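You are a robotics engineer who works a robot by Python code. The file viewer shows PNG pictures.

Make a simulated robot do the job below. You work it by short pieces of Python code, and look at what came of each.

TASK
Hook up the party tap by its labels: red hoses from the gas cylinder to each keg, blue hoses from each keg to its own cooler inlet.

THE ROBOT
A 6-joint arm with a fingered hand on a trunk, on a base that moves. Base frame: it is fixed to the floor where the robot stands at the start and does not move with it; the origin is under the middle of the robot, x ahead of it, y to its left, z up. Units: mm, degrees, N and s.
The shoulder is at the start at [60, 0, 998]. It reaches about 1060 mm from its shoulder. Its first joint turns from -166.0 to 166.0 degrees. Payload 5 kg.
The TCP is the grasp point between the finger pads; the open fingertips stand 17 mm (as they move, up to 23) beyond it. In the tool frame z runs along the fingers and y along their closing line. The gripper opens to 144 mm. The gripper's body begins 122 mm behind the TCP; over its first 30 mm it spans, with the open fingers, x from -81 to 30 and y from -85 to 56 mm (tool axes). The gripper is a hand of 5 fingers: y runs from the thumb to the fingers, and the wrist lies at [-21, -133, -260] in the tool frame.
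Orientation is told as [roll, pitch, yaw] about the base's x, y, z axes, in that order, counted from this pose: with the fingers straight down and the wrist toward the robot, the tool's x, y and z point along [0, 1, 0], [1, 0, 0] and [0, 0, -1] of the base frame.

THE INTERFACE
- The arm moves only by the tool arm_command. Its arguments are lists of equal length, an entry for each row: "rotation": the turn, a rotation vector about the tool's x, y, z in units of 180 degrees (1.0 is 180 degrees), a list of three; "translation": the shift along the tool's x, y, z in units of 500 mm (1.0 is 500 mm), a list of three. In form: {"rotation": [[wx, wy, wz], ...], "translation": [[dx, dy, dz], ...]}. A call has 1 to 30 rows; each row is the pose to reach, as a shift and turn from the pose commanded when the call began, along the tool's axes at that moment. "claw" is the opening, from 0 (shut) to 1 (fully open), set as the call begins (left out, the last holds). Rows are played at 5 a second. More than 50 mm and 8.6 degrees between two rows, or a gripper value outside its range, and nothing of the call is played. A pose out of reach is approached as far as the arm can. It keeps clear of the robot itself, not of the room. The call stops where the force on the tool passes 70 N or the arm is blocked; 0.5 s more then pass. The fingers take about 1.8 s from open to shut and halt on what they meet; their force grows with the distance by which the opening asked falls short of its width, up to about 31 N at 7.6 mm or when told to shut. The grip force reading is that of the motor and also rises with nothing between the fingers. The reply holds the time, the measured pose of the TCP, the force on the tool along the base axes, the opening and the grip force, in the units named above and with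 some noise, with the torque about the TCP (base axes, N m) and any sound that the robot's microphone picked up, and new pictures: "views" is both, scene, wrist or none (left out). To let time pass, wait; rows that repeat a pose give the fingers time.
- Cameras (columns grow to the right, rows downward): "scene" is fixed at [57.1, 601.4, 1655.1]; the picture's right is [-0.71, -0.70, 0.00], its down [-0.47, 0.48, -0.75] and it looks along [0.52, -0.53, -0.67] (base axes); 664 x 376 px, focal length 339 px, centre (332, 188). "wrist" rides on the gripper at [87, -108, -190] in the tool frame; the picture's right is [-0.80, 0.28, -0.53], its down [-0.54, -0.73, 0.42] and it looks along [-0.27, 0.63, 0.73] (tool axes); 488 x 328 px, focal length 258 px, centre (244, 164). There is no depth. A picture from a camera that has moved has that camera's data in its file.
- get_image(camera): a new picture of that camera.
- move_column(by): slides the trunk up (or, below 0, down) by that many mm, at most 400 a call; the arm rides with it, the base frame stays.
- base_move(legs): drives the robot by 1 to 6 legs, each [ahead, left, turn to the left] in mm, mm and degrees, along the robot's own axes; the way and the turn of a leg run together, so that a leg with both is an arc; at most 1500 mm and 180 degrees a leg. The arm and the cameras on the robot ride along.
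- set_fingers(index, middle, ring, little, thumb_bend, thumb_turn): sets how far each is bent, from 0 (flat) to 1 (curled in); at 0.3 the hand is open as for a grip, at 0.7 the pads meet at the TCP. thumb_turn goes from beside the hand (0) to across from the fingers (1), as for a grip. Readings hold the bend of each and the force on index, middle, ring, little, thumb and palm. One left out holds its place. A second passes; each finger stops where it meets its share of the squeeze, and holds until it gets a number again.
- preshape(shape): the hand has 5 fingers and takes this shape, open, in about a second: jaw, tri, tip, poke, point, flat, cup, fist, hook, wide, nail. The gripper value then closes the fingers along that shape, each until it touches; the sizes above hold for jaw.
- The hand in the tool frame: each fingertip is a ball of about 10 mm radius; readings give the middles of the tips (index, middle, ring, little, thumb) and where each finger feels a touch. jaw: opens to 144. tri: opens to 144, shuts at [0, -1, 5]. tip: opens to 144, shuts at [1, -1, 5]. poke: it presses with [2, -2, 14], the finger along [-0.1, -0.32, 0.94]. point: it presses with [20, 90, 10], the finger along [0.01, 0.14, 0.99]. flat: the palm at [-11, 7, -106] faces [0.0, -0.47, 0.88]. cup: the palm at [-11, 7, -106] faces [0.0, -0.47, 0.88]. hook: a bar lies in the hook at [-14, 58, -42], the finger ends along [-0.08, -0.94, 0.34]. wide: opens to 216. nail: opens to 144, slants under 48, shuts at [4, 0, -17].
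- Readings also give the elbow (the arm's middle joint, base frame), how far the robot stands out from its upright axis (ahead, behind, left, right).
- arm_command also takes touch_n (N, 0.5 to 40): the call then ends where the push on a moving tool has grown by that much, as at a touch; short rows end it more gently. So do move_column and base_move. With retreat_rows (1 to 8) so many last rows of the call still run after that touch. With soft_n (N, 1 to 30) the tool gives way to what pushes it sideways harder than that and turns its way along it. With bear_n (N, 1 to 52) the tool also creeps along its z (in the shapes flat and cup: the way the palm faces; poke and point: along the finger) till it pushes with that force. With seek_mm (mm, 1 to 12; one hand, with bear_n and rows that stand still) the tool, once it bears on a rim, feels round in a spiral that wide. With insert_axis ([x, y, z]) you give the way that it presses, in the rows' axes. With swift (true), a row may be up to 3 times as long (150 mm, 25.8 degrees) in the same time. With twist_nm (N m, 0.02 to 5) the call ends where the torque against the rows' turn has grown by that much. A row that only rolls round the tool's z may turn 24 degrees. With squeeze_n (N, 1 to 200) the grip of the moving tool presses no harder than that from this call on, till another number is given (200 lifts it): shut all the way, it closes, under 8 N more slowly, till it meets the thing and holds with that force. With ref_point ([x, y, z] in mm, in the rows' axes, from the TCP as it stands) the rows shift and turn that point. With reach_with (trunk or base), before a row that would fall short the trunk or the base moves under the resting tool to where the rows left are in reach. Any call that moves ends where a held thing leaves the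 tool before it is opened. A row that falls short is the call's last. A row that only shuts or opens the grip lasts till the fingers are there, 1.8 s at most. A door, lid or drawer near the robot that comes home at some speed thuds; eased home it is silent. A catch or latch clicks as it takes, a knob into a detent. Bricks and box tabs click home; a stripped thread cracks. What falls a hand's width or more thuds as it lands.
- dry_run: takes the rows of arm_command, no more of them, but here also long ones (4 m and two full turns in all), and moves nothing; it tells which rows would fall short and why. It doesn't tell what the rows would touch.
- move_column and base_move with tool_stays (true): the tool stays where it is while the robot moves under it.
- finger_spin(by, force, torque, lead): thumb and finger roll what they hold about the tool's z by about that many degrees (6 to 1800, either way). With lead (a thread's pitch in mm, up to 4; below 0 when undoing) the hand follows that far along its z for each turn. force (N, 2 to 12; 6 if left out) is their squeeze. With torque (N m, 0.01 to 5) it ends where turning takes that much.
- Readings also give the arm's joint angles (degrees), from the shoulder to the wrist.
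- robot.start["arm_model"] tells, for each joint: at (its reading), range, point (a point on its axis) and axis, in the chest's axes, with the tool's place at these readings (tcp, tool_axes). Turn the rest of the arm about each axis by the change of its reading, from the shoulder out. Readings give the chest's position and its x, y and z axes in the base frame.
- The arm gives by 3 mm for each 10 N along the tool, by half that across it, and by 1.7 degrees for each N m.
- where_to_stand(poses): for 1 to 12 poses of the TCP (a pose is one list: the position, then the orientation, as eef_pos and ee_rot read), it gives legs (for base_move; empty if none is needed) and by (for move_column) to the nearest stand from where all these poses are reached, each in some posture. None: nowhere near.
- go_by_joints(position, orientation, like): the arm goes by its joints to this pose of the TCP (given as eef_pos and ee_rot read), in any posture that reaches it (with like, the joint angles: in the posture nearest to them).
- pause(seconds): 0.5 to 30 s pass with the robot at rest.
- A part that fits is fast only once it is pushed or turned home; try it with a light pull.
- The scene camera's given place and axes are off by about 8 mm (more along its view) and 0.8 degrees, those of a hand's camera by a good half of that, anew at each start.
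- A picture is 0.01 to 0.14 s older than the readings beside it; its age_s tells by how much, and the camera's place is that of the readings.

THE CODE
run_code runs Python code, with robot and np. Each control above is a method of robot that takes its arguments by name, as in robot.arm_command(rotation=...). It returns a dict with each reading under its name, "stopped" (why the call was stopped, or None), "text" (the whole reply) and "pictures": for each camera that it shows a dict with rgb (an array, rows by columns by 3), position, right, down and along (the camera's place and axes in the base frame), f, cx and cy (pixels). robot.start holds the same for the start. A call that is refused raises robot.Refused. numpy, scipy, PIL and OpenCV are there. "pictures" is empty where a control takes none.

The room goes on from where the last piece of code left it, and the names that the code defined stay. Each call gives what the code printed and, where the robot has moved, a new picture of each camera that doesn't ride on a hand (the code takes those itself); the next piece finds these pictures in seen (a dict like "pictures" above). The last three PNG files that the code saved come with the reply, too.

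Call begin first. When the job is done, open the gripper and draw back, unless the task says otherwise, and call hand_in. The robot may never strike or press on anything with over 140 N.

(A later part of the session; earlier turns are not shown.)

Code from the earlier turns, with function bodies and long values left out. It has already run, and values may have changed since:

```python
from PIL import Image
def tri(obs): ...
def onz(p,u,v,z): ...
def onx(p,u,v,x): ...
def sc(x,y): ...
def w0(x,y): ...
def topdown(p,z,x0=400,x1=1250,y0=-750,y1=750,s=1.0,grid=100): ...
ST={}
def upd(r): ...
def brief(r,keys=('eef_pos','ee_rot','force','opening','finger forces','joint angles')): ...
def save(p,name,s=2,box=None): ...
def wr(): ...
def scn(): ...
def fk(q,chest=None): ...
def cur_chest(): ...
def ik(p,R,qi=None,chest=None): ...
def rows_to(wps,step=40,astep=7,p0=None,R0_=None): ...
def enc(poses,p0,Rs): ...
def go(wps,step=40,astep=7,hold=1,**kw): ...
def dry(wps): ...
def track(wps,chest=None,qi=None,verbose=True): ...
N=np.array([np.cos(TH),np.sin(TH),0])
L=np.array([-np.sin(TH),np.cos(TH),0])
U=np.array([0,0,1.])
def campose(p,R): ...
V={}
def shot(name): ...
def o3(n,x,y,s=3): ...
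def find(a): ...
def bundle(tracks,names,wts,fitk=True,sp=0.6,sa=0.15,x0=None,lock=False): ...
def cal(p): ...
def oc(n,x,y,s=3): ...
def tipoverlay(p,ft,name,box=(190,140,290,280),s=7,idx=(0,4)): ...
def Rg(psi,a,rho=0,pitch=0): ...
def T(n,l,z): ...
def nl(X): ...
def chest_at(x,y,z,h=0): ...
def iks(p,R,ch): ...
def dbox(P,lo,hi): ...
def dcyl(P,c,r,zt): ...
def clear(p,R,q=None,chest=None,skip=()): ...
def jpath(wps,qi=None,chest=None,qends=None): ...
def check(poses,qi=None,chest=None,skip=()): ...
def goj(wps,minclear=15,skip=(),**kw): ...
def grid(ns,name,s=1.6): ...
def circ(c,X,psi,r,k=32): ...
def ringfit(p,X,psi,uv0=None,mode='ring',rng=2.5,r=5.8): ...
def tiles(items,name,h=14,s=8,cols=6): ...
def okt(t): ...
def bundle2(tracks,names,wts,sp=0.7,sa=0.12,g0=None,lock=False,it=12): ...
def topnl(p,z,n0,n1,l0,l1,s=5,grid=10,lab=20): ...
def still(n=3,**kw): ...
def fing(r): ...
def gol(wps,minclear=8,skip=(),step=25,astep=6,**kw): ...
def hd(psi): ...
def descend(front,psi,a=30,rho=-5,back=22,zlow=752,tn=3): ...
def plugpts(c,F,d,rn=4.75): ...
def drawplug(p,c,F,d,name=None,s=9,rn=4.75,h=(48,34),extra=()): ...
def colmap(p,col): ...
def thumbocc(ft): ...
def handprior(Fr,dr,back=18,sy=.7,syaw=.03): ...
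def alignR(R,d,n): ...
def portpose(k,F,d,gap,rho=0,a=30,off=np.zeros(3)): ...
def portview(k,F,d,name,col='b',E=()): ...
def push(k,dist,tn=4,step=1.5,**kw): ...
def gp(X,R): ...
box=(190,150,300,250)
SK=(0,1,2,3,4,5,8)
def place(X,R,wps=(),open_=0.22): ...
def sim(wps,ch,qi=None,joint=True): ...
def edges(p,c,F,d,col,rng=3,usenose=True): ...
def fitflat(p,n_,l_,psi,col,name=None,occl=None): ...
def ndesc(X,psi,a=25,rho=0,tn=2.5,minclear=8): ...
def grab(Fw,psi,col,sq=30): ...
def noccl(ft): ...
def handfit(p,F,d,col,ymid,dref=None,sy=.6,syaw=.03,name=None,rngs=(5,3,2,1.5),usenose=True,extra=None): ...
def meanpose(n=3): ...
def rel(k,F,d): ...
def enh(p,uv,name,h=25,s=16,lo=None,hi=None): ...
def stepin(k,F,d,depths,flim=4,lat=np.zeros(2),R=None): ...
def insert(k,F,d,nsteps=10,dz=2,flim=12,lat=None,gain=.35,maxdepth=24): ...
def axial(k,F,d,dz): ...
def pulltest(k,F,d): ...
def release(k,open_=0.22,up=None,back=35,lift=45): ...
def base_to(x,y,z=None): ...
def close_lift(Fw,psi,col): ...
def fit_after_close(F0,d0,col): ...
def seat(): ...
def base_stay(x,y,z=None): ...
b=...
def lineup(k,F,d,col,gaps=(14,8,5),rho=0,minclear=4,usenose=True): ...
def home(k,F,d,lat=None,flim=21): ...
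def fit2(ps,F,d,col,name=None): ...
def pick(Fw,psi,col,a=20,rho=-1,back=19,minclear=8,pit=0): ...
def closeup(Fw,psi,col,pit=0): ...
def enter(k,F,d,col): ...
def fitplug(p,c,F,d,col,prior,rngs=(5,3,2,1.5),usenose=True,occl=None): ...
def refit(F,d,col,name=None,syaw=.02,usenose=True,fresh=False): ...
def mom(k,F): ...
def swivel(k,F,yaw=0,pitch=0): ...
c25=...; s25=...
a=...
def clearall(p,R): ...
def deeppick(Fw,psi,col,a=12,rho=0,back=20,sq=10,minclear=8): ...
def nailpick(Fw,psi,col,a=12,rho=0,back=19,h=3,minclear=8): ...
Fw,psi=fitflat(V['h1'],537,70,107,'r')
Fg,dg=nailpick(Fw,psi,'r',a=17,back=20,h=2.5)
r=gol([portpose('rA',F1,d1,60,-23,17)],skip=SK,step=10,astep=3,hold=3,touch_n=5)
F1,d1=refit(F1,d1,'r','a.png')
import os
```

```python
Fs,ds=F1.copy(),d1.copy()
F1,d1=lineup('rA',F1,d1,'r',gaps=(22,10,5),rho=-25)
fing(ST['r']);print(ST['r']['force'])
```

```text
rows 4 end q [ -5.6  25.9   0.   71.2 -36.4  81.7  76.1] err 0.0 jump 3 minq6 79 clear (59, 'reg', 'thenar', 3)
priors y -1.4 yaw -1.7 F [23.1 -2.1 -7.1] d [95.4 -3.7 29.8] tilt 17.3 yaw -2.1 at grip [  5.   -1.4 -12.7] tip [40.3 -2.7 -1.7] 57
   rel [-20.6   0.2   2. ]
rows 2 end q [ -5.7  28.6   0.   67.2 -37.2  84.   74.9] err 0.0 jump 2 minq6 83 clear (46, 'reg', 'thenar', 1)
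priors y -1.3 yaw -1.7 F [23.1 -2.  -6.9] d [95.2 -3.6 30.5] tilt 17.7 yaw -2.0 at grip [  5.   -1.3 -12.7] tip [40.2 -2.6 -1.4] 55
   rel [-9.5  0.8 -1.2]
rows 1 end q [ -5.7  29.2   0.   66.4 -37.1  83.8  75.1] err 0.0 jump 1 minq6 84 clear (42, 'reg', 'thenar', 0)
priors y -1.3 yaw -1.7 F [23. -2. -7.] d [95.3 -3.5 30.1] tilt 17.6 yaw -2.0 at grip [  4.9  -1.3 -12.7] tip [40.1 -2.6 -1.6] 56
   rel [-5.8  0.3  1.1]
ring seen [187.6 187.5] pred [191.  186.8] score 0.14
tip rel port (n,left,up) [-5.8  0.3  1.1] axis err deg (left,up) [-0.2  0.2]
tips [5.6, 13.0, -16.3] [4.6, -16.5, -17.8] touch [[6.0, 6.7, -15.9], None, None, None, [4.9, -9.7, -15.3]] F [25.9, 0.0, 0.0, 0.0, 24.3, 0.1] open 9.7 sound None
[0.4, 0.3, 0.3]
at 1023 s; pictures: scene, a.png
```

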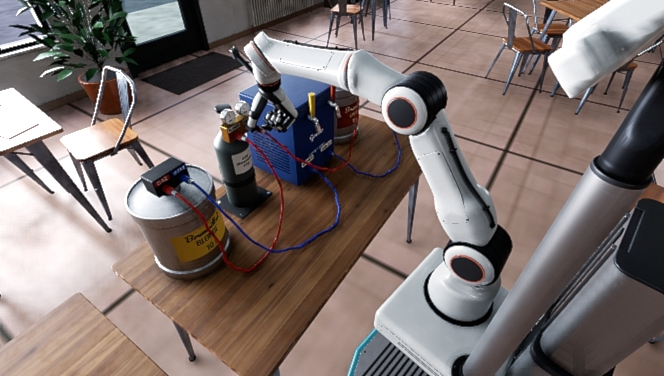

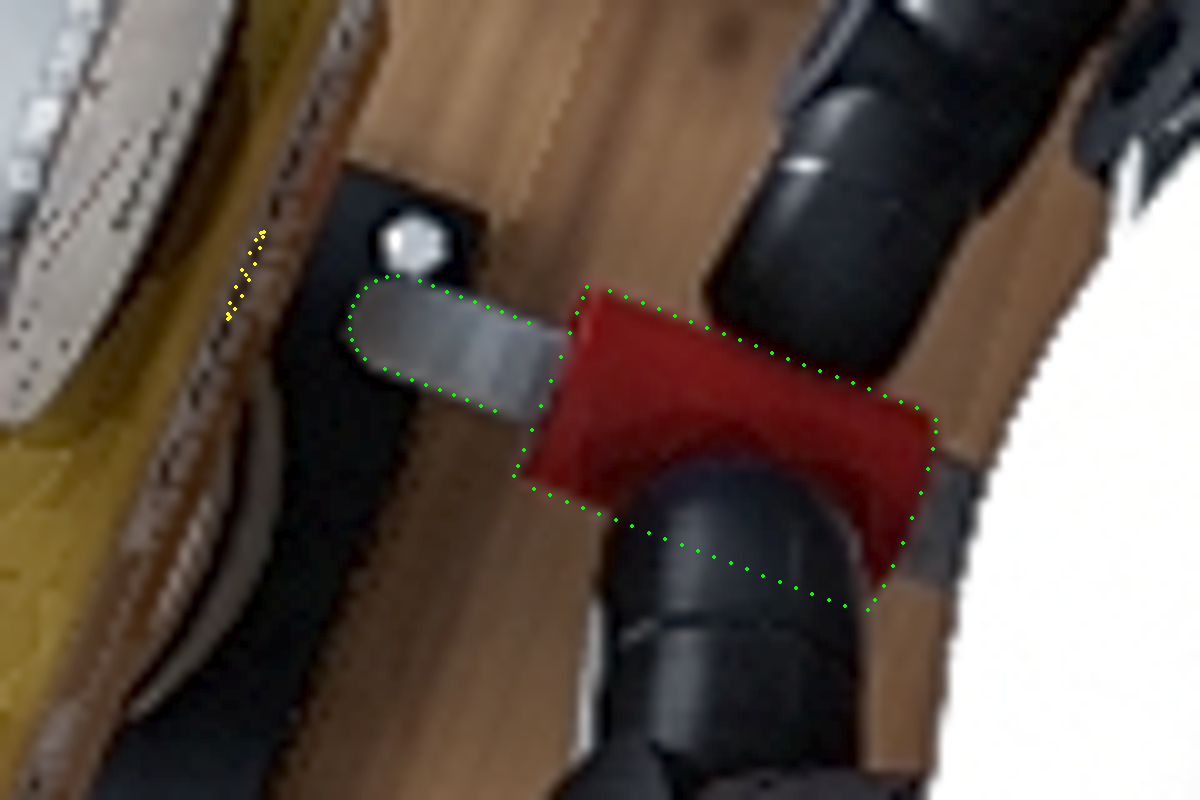

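```python
r=enter('rA',F1,d1,'r')
```

```text
tip [-2.5 -0.9  1.1] F [-0.  -0.  -0.3] open 9.7 ff 25.8 24.5 [5.6, 13.0, -16.3] [4.6, -16.5, -17.8]  
tip [-1.7 -0.3  0.9] F [ 0.2 -0.3 -0.5] open 9.7 ff 25.8 24.3 [5.6, 13.0, -16.3] [4.6, -16.5, -17.8]  
tip [1.  0.1 0.7] F [ 0.3  0.  -0.4] open 9.7 ff 25.7 24.3 [5.6, 13.0, -16.3] [4.6, -16.5, -17.8]  
tip [ 1.9 -0.8  0.1] F [-0.2 -0.  -0.5] open 9.7 ff 25.8 24.3 [5.6, 13.0, -16.3] [4.6, -16.5, -17.8]  
tip [ 2.4 -2.3 -0.2] F [-0.3 -0.1 -0.4] open 9.7 ff 25.5 24.0 [5.6, 13.0, -16.3] [4.6, -16.5, -17.8]  
tip [ 5.6 -1.5 -0.5] F [-0.6  0.2 -1.4] open 9.4 ff 25.6 22.9 [5.6, 13.0, -16.3] [6.6, -16.8, -19.0]  
tip [6.7 0.  0.6] F [-2.2 -0.6 -1.1] open 9.4 ff 25.7 23.0 [5.6, 13.0, -16.3] [5.5, -16.7, -17.9]  
tip [ 6.  -1.2 -1.3] F [-3.9 -0.7 -1.4] open 9.4 ff 25.8 23.1 [5.6, 13.0, -16.3] [5.5, -16.7, -17.9]  
ring seen [207.  192.2] pred [205.6 193.7] score 0.53
tip rel port (n,left,up) [ 6.  -1.2 -1.3] axis err deg (left,up) [-0.3  0.3]
at 1032 s; pictures: scene, b.png
```

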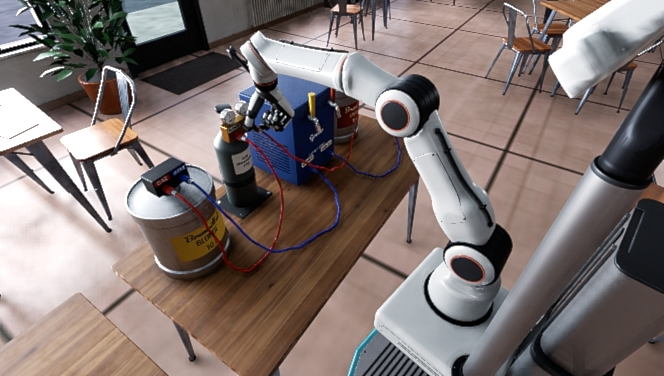

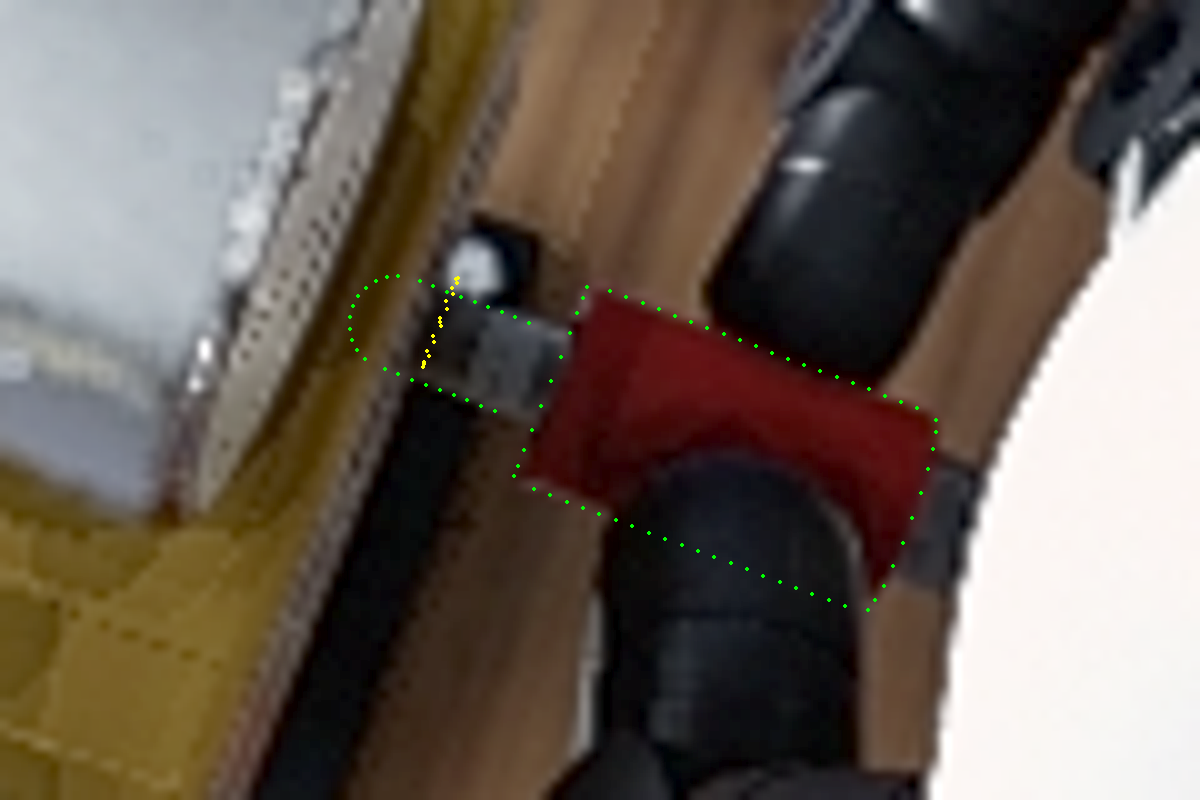

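```python
r=insert('rA',F1,d1,14,dz=1.6,flim=21,gain=.4)
portview('rA',F1,d1,'a.png','r')
print(mom('rA',F1)*100)
ok=False
if 'snap' in r['text']: ok=pulltest('rA',F1,d1)
```

```text
tip [ 8.9 -0.7 -1.1] F [-4.9 -0.4 -0.3] open 9.4 ff 26.0 23.6 [5.2, 13.5, -15.6] [5.5, -16.7, -17.9]  
tip [10.9 -0.3 -0.7] F [-4.5 -0.7 -0.4] open 9.4 ff 25.7 23.5 [6.0, 13.2, -15.8] [5.5, -16.7, -17.9]  
tip [12.9 -0.5 -1.3] F [-4.2 -0.2 -0.3] open 9.4 ff 25.7 23.5 [6.0, 13.2, -15.8] [5.5, -16.7, -17.9]  
tip [13.9 -2.  -0.7] F [-7.  -0.8 -0.3] open 9.4 ff 25.6 23.5 [6.0, 13.2, -15.8] [5.5, -16.7, -17.9]  
tip [14.  -1.7  0.1] F [-8.9 -0.5 -0.5] open 9.4 ff 25.6 23.6 [5.4, 13.8, -15.8] [5.5, -16.7, -17.9]  
tip [14.4 -0.9  0.3] F [-11.9  -1.1  -0.3] open 9.4 ff 25.8 23.4 [5.4, 13.8, -15.8] [5.5, -16.7, -17.9]  
tip [15.8 -1.7  0.7] F [-14.8   0.3   1.3] open 9.5 ff 25.3 24.9 [6.6, 12.4, -16.2] [3.8, -17.0, -17.7]  
tip [15.5 -1.3  1.1] F [-17.8   0.   -0.3] open 9.5 ff 25.5 23.8 [6.1, 14.5, -16.8] [3.8, -17.0, -17.7]  
tip [20.5 -1.7 -0.2] F [-12.5  -0.1  -0.4] open 9.4 ff 25.0 23.2 [6.1, 14.5, -16.8] [3.8, -17.0, -17.7]  ['heard: snap']
ring seen [220.4 206. ] pred [218.  199.2] score 0.23
tip rel port (n,left,up) [20.5 -1.7 -0.2] axis err deg (left,up) [-0.6  0.3]
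[  3.2   6.5 -14.9]
  dz 1 tip [21.  -1.9 -0.4] F [-14.3   0.5  -0. ]  
  dz -2 tip [20.6 -1.8 -0.4] F [-8.5 -0.3  0.3]  
  dz -2 tip [20.  -1.6 -0.7] F [-3.4 -1.3  1. ]  
  dz -2 tip [18.5 -0.3  0.3] F [ 4.4 -1.9  1.9]  
  dz -1.2 tip [18.  -0.1  0.3] F [ 8.5 -1.1  1. ]  
  dz 2.427997273322064 tip [18.6 -0.3  0.5] F [ 0.4 -0.2  0.2]  
holds a pull: True
at 1048 s; pictures: scene, a.png
```

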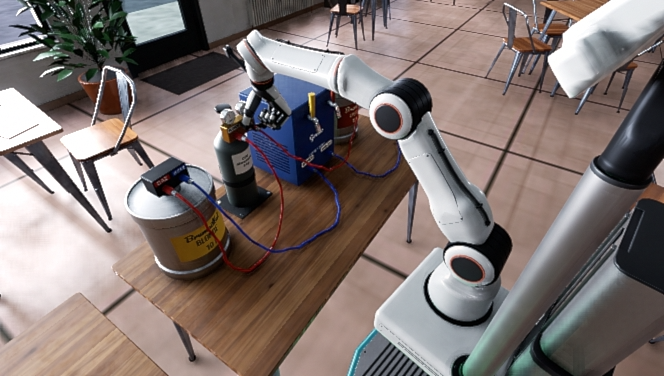

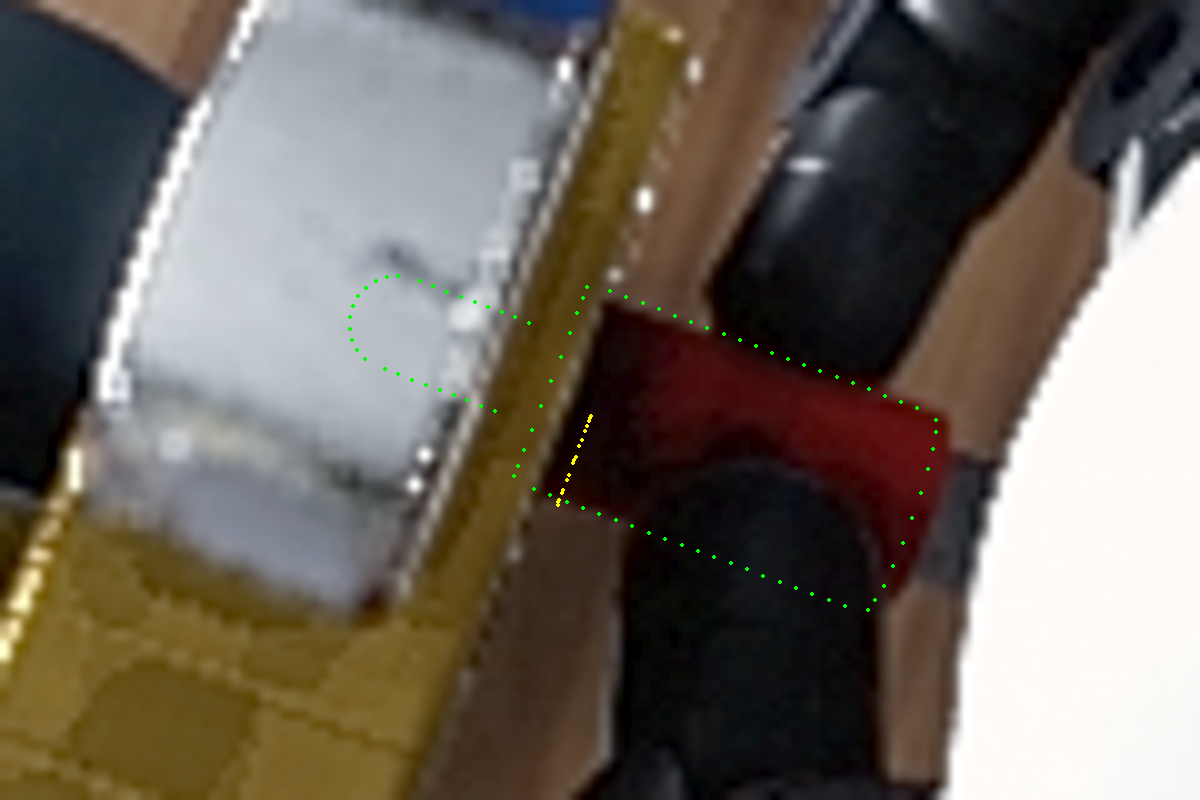

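```python
release('rA',up=c25*U-s25*L)
r=gol([(ST['p']-N*80+U*10,ST['R'])],skip=SK,step=12,touch_n=8,minclear=10);brief(r)
save(shot('w'),'a.png',2)
r=gol([gp(T(680,-60,1100),Rg(10,30,-10))],skip=SK,step=15,astep=4)
save(shot('w'),'b.png',2)
```

```text
tips [2.7, 27.4, -15.3] [2.5, -26.8, -17.7] touch None F [0.0, 0.1, 0.0, 0.0, 0.0, 0.0] open 33.0 sound None
rows 7 end q [ -3.9  27.8   0.   62.8 -38.8  89.5  70.1] err 0.0 jump 2 minq6 88 clear (21, 'reg', 'thenar', 0)
stopped: None | eef_pos=[874.4, 80.1, 1103.1] ee_rot=[16.8, 24.8, -82.0] force=[-1.0, -0.2, 0.4] opening=33.0 finger forces=[0.0, 0.0, 0.0, 0.0, 0.0, 0.0] joint angles=[-3.8, 27.8, 0.0, 62.7, -38.7, 89.6, 69.8]
rows 7 end q [ -2.9  13.1   0.   81.9 -36.6  83.7  72.3] err 0.0 jump 3 minq6 84 clear (76, 'reg', 'thenar', 0)
stopped: None | eef_pos=[796.3, 67.5, 1112.5] ee_rot=[16.8, 24.8, -82.0] force=[-0.8, 0.0, 0.2] opening=33.0 finger forces=[0.0, 0.0, 0.0, 0.0, 0.0, 0.0] joint angles=[-2.8, 13.1, 0.0, 81.7, -36.6, 83.9, 72.1]
rows 8 end q [-13.4 -12.5   0.  120.1 -54.9  63.  106.9] err 0.0 jump 6 minq6 63 clear (90, 'tapY', 'idxMCP', 0)
at 1060 s; pictures: scene, a.png, b.png
```

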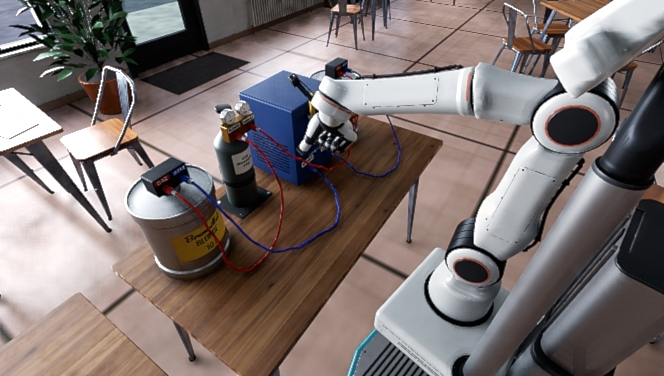

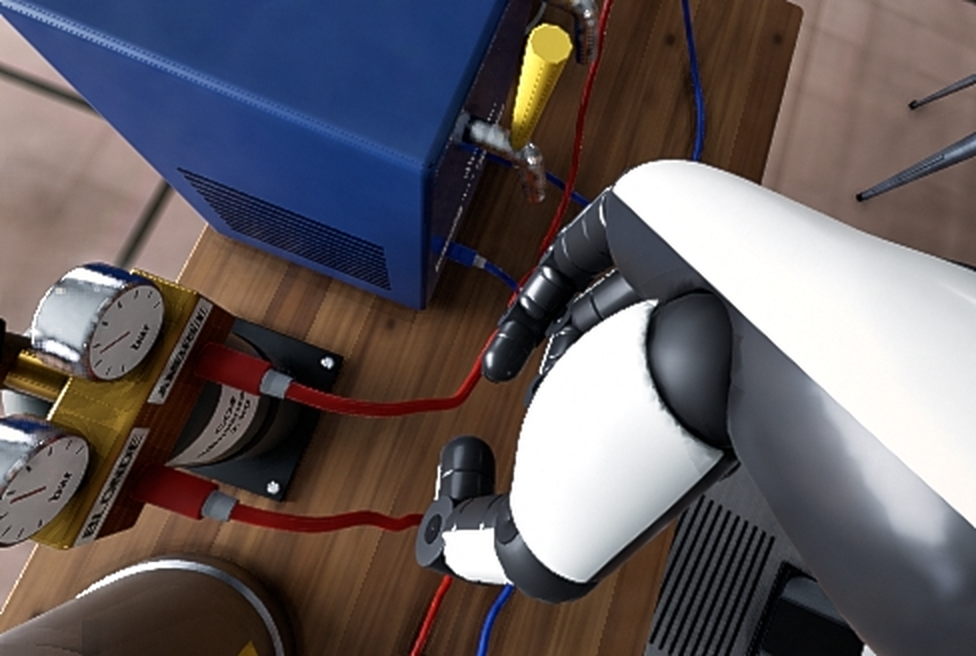

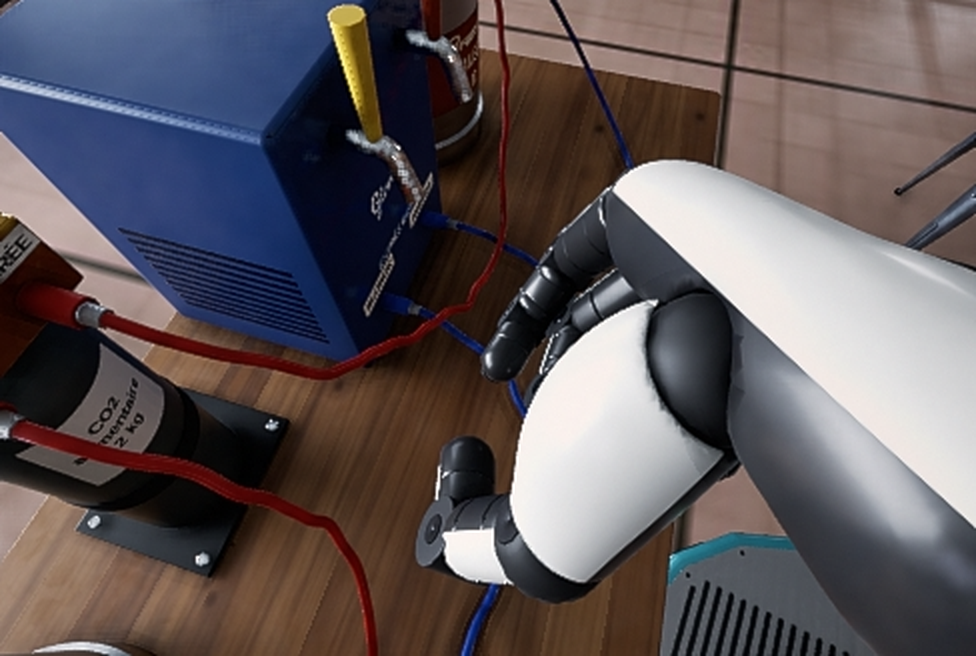

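```python
r=upd(robot.base_move(legs=[[-260,0,0]]));print(r['stopped'],r['chest position'],nl(ST['p']))
r=still(9,claw=1.0);fing(r)
r=goj([gp(T(430,-180,1020),Rg(62,10,20))],skip=SK)
save(shot('w'),'a.png',2.5)
r=upd(robot.pause(seconds=3));print(r['text'][-300:])
s1=scn();s0=robot.start['pictures']['scene'];box=(110,45,450,330)
a=Image.fromarray(s0['rgb']).crop(box).resize((850,712),Image.LANCZOS);b=Image.fromarray(s1['rgb']).crop(box).resize((850,712),Image.LANCZOS)
Image.fromarray(np.hstack([np.array(a),np.array(b)])).save('b.png')
Image.blend(a,b,.5).resize((1275,1068),Image.LANCZOS).save('c.png')
```

```text
None [-152.6, 43.4, 1049.8] [ 429.3  -12.8 1083. ]
tips [-0.2, 80.4, 3.4] [0.0, -82.5, 2.8] touch None F [0.0, 0.0, 0.0, 0.0, 0.0, 0.1] open 131.4 sound None
Traceback (most recent call last):
  File "code154", line 3, in <module>
    r=goj([gp(T(430,-180,1020),Rg(62,10,20))],skip=SK)
  File "code24", line 51, in goj
    poses,qs=jpath(wps);w,c,q=check(poses,skip=skip)
             ~~~~~^^^^^
  File "code24", line 36, in jpath
    if best is None: raise RuntimeError('no IK for wp %d: %s %.1f'%(i,qn,e))
                     ^^^^^^^^^^^^^^^^^^^^^^^^^^^^^^^^^^^^^^^^^^^^^^^^^^^^^^^
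RuntimeError: no IK for wp 0: [  18.9   -6.5    0.   132.6  164.     4.5 -155.2] 2.9
at 1069 s; pictures: scene
```

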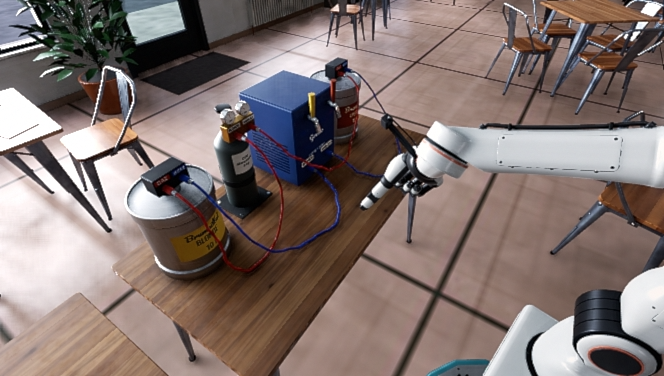

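```python
r=goj([gp(T(400,-100,1100),Rg(55,35,10))],skip=SK)
save(shot('w'),'a.png',2.5)
r=upd(robot.pause(seconds=3));print(r['stopped'],r.get('heard'))
s1=scn();s0=robot.start['pictures']['scene'];box=(110,45,450,330)
a=Image.fromarray(s0['rgb']).crop(box).resize((850,712),Image.LANCZOS);b=Image.fromarray(s1['rgb']).crop(box).resize((850,712),Image.LANCZOS)
Image.fromarray(np.hstack([np.array(a),np.array(b)])).save('b.png')
Image.blend(a,b,.5).resize((1275,1068),Image.LANCZOS).save('c.png')
```

```text
rows 18 end q [ 21.6 -20.8   0.  135.5  55.2  21.8 -33.4] err 0.0 jump 11 minq6 22 clear (355, 'tapY', 'idxMCP', 8)
None None
at 1079 s; pictures: scene, a.png, b.png, c.png
```

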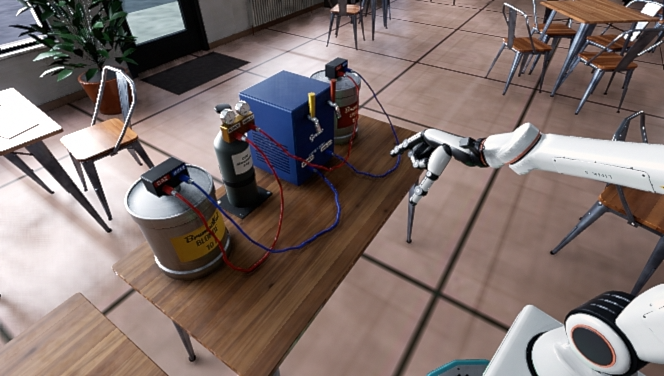

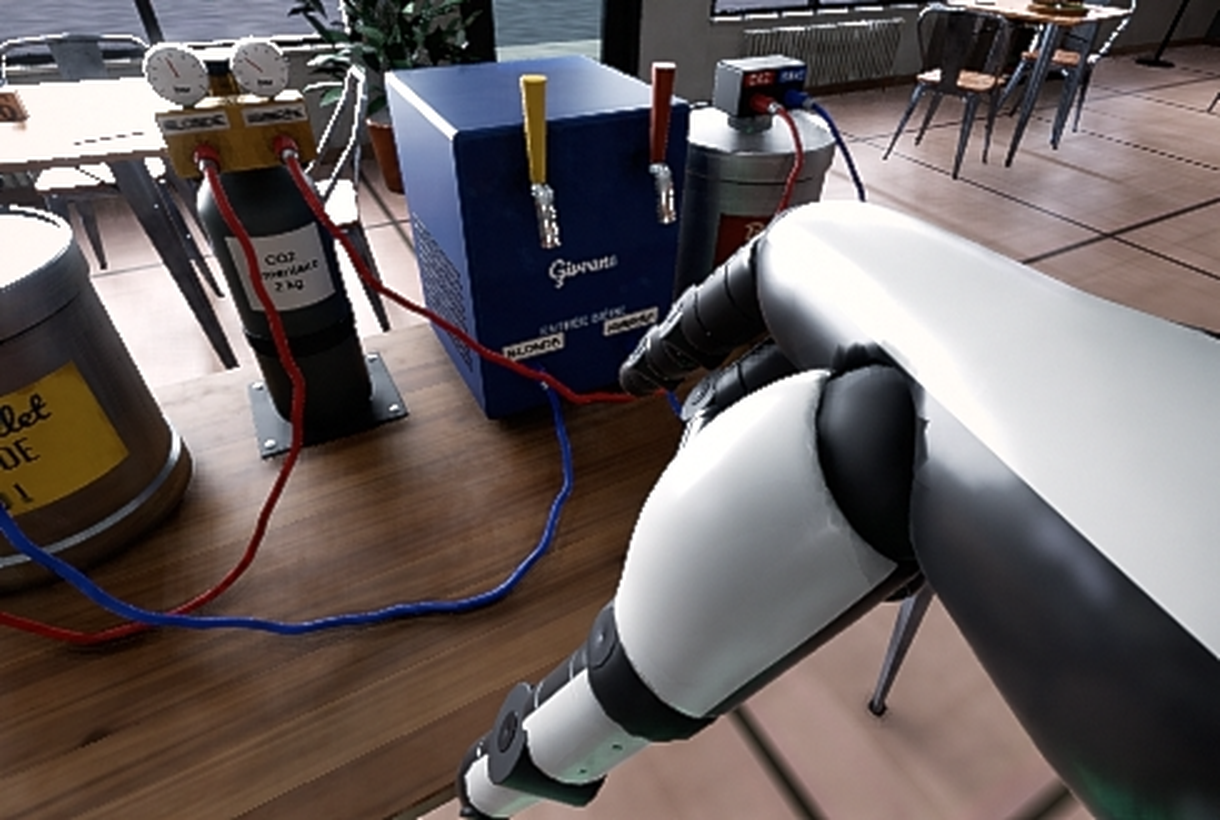

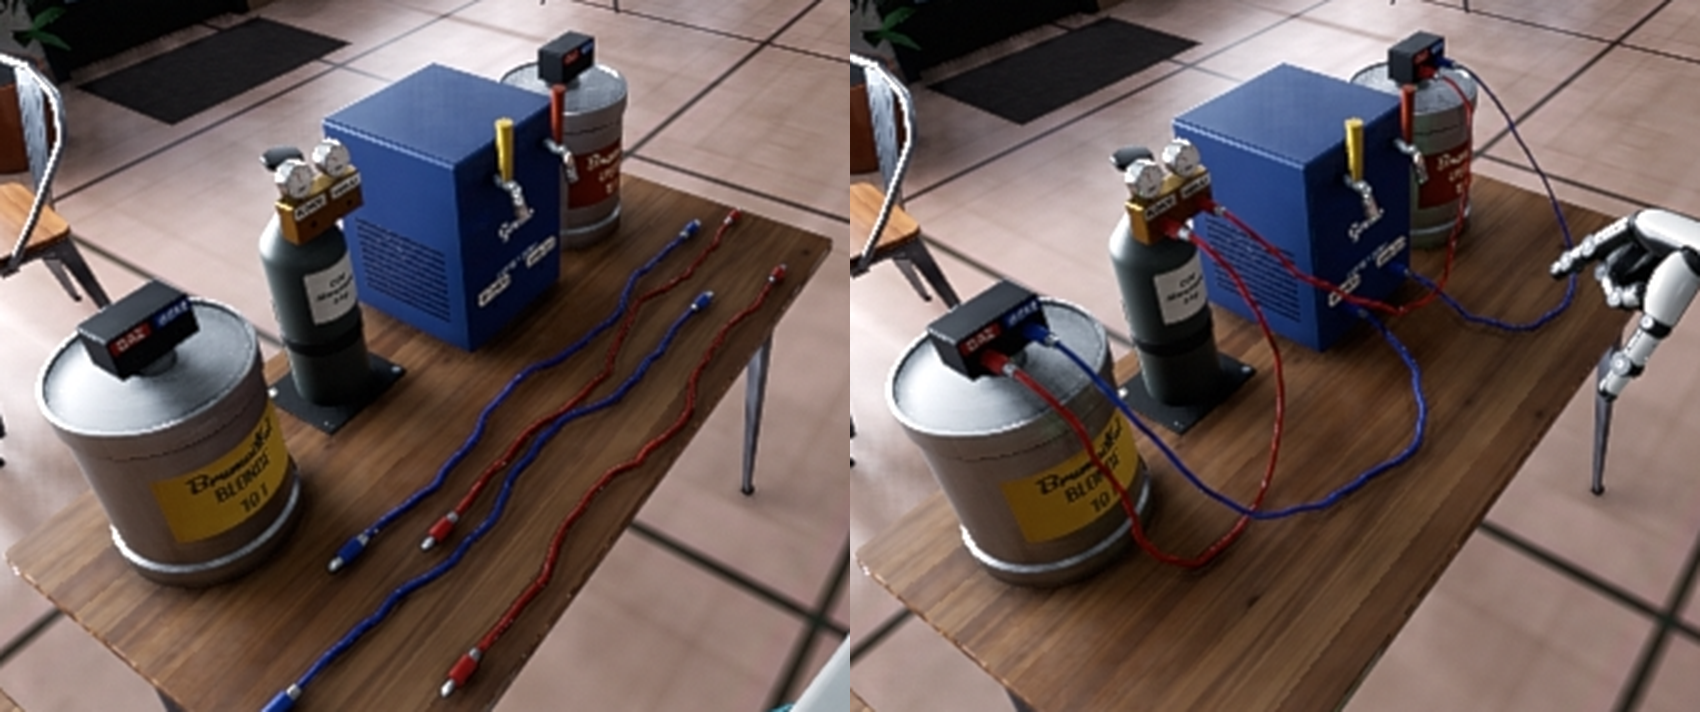

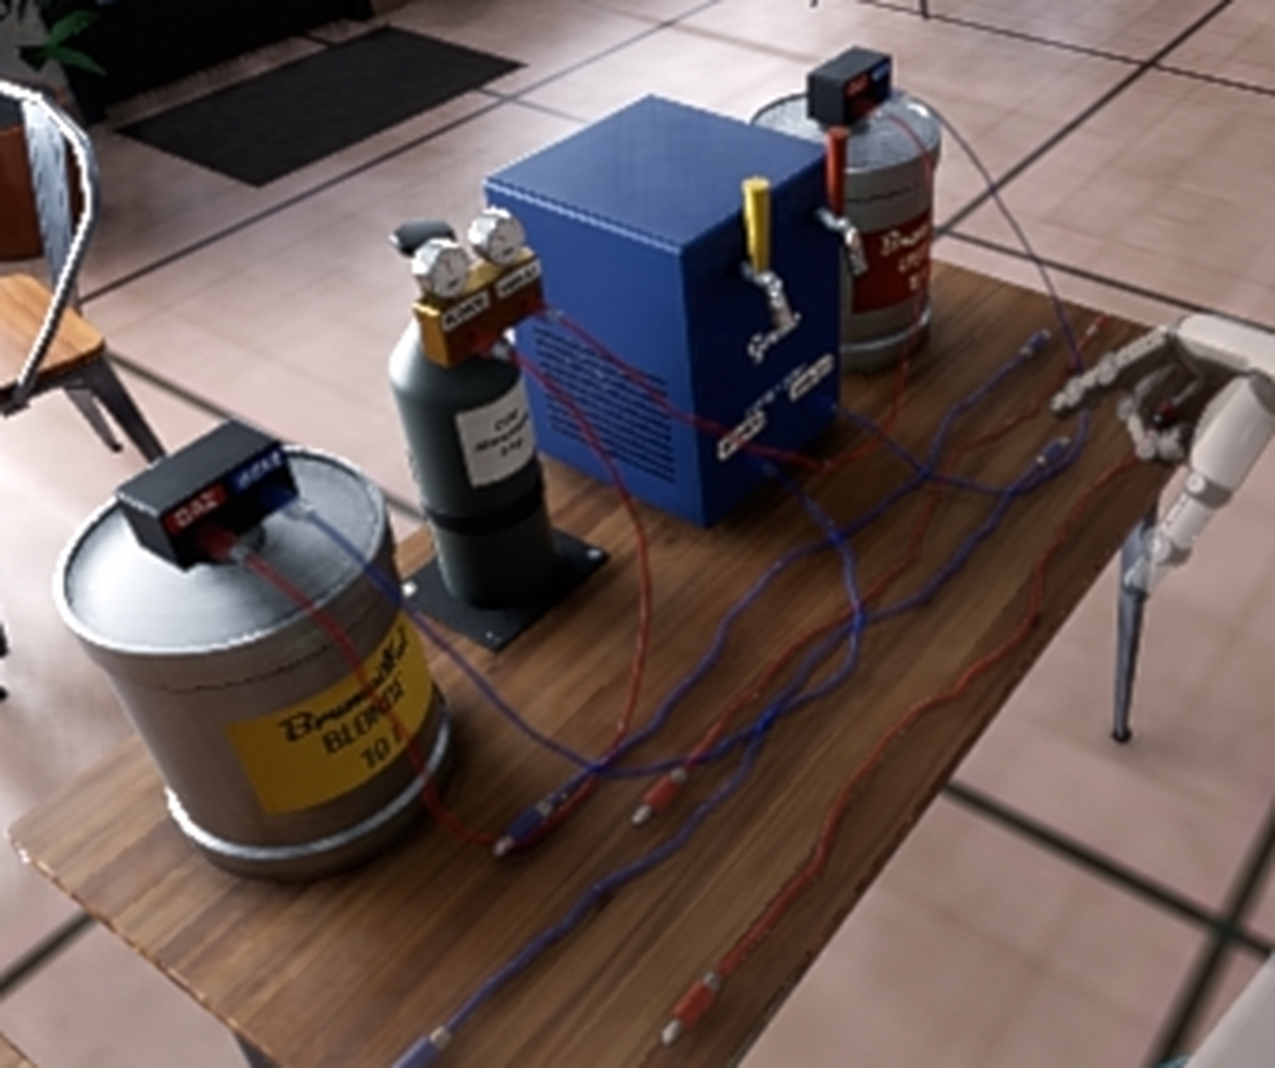

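Request:
hand_in()

```text
Handed in.
```

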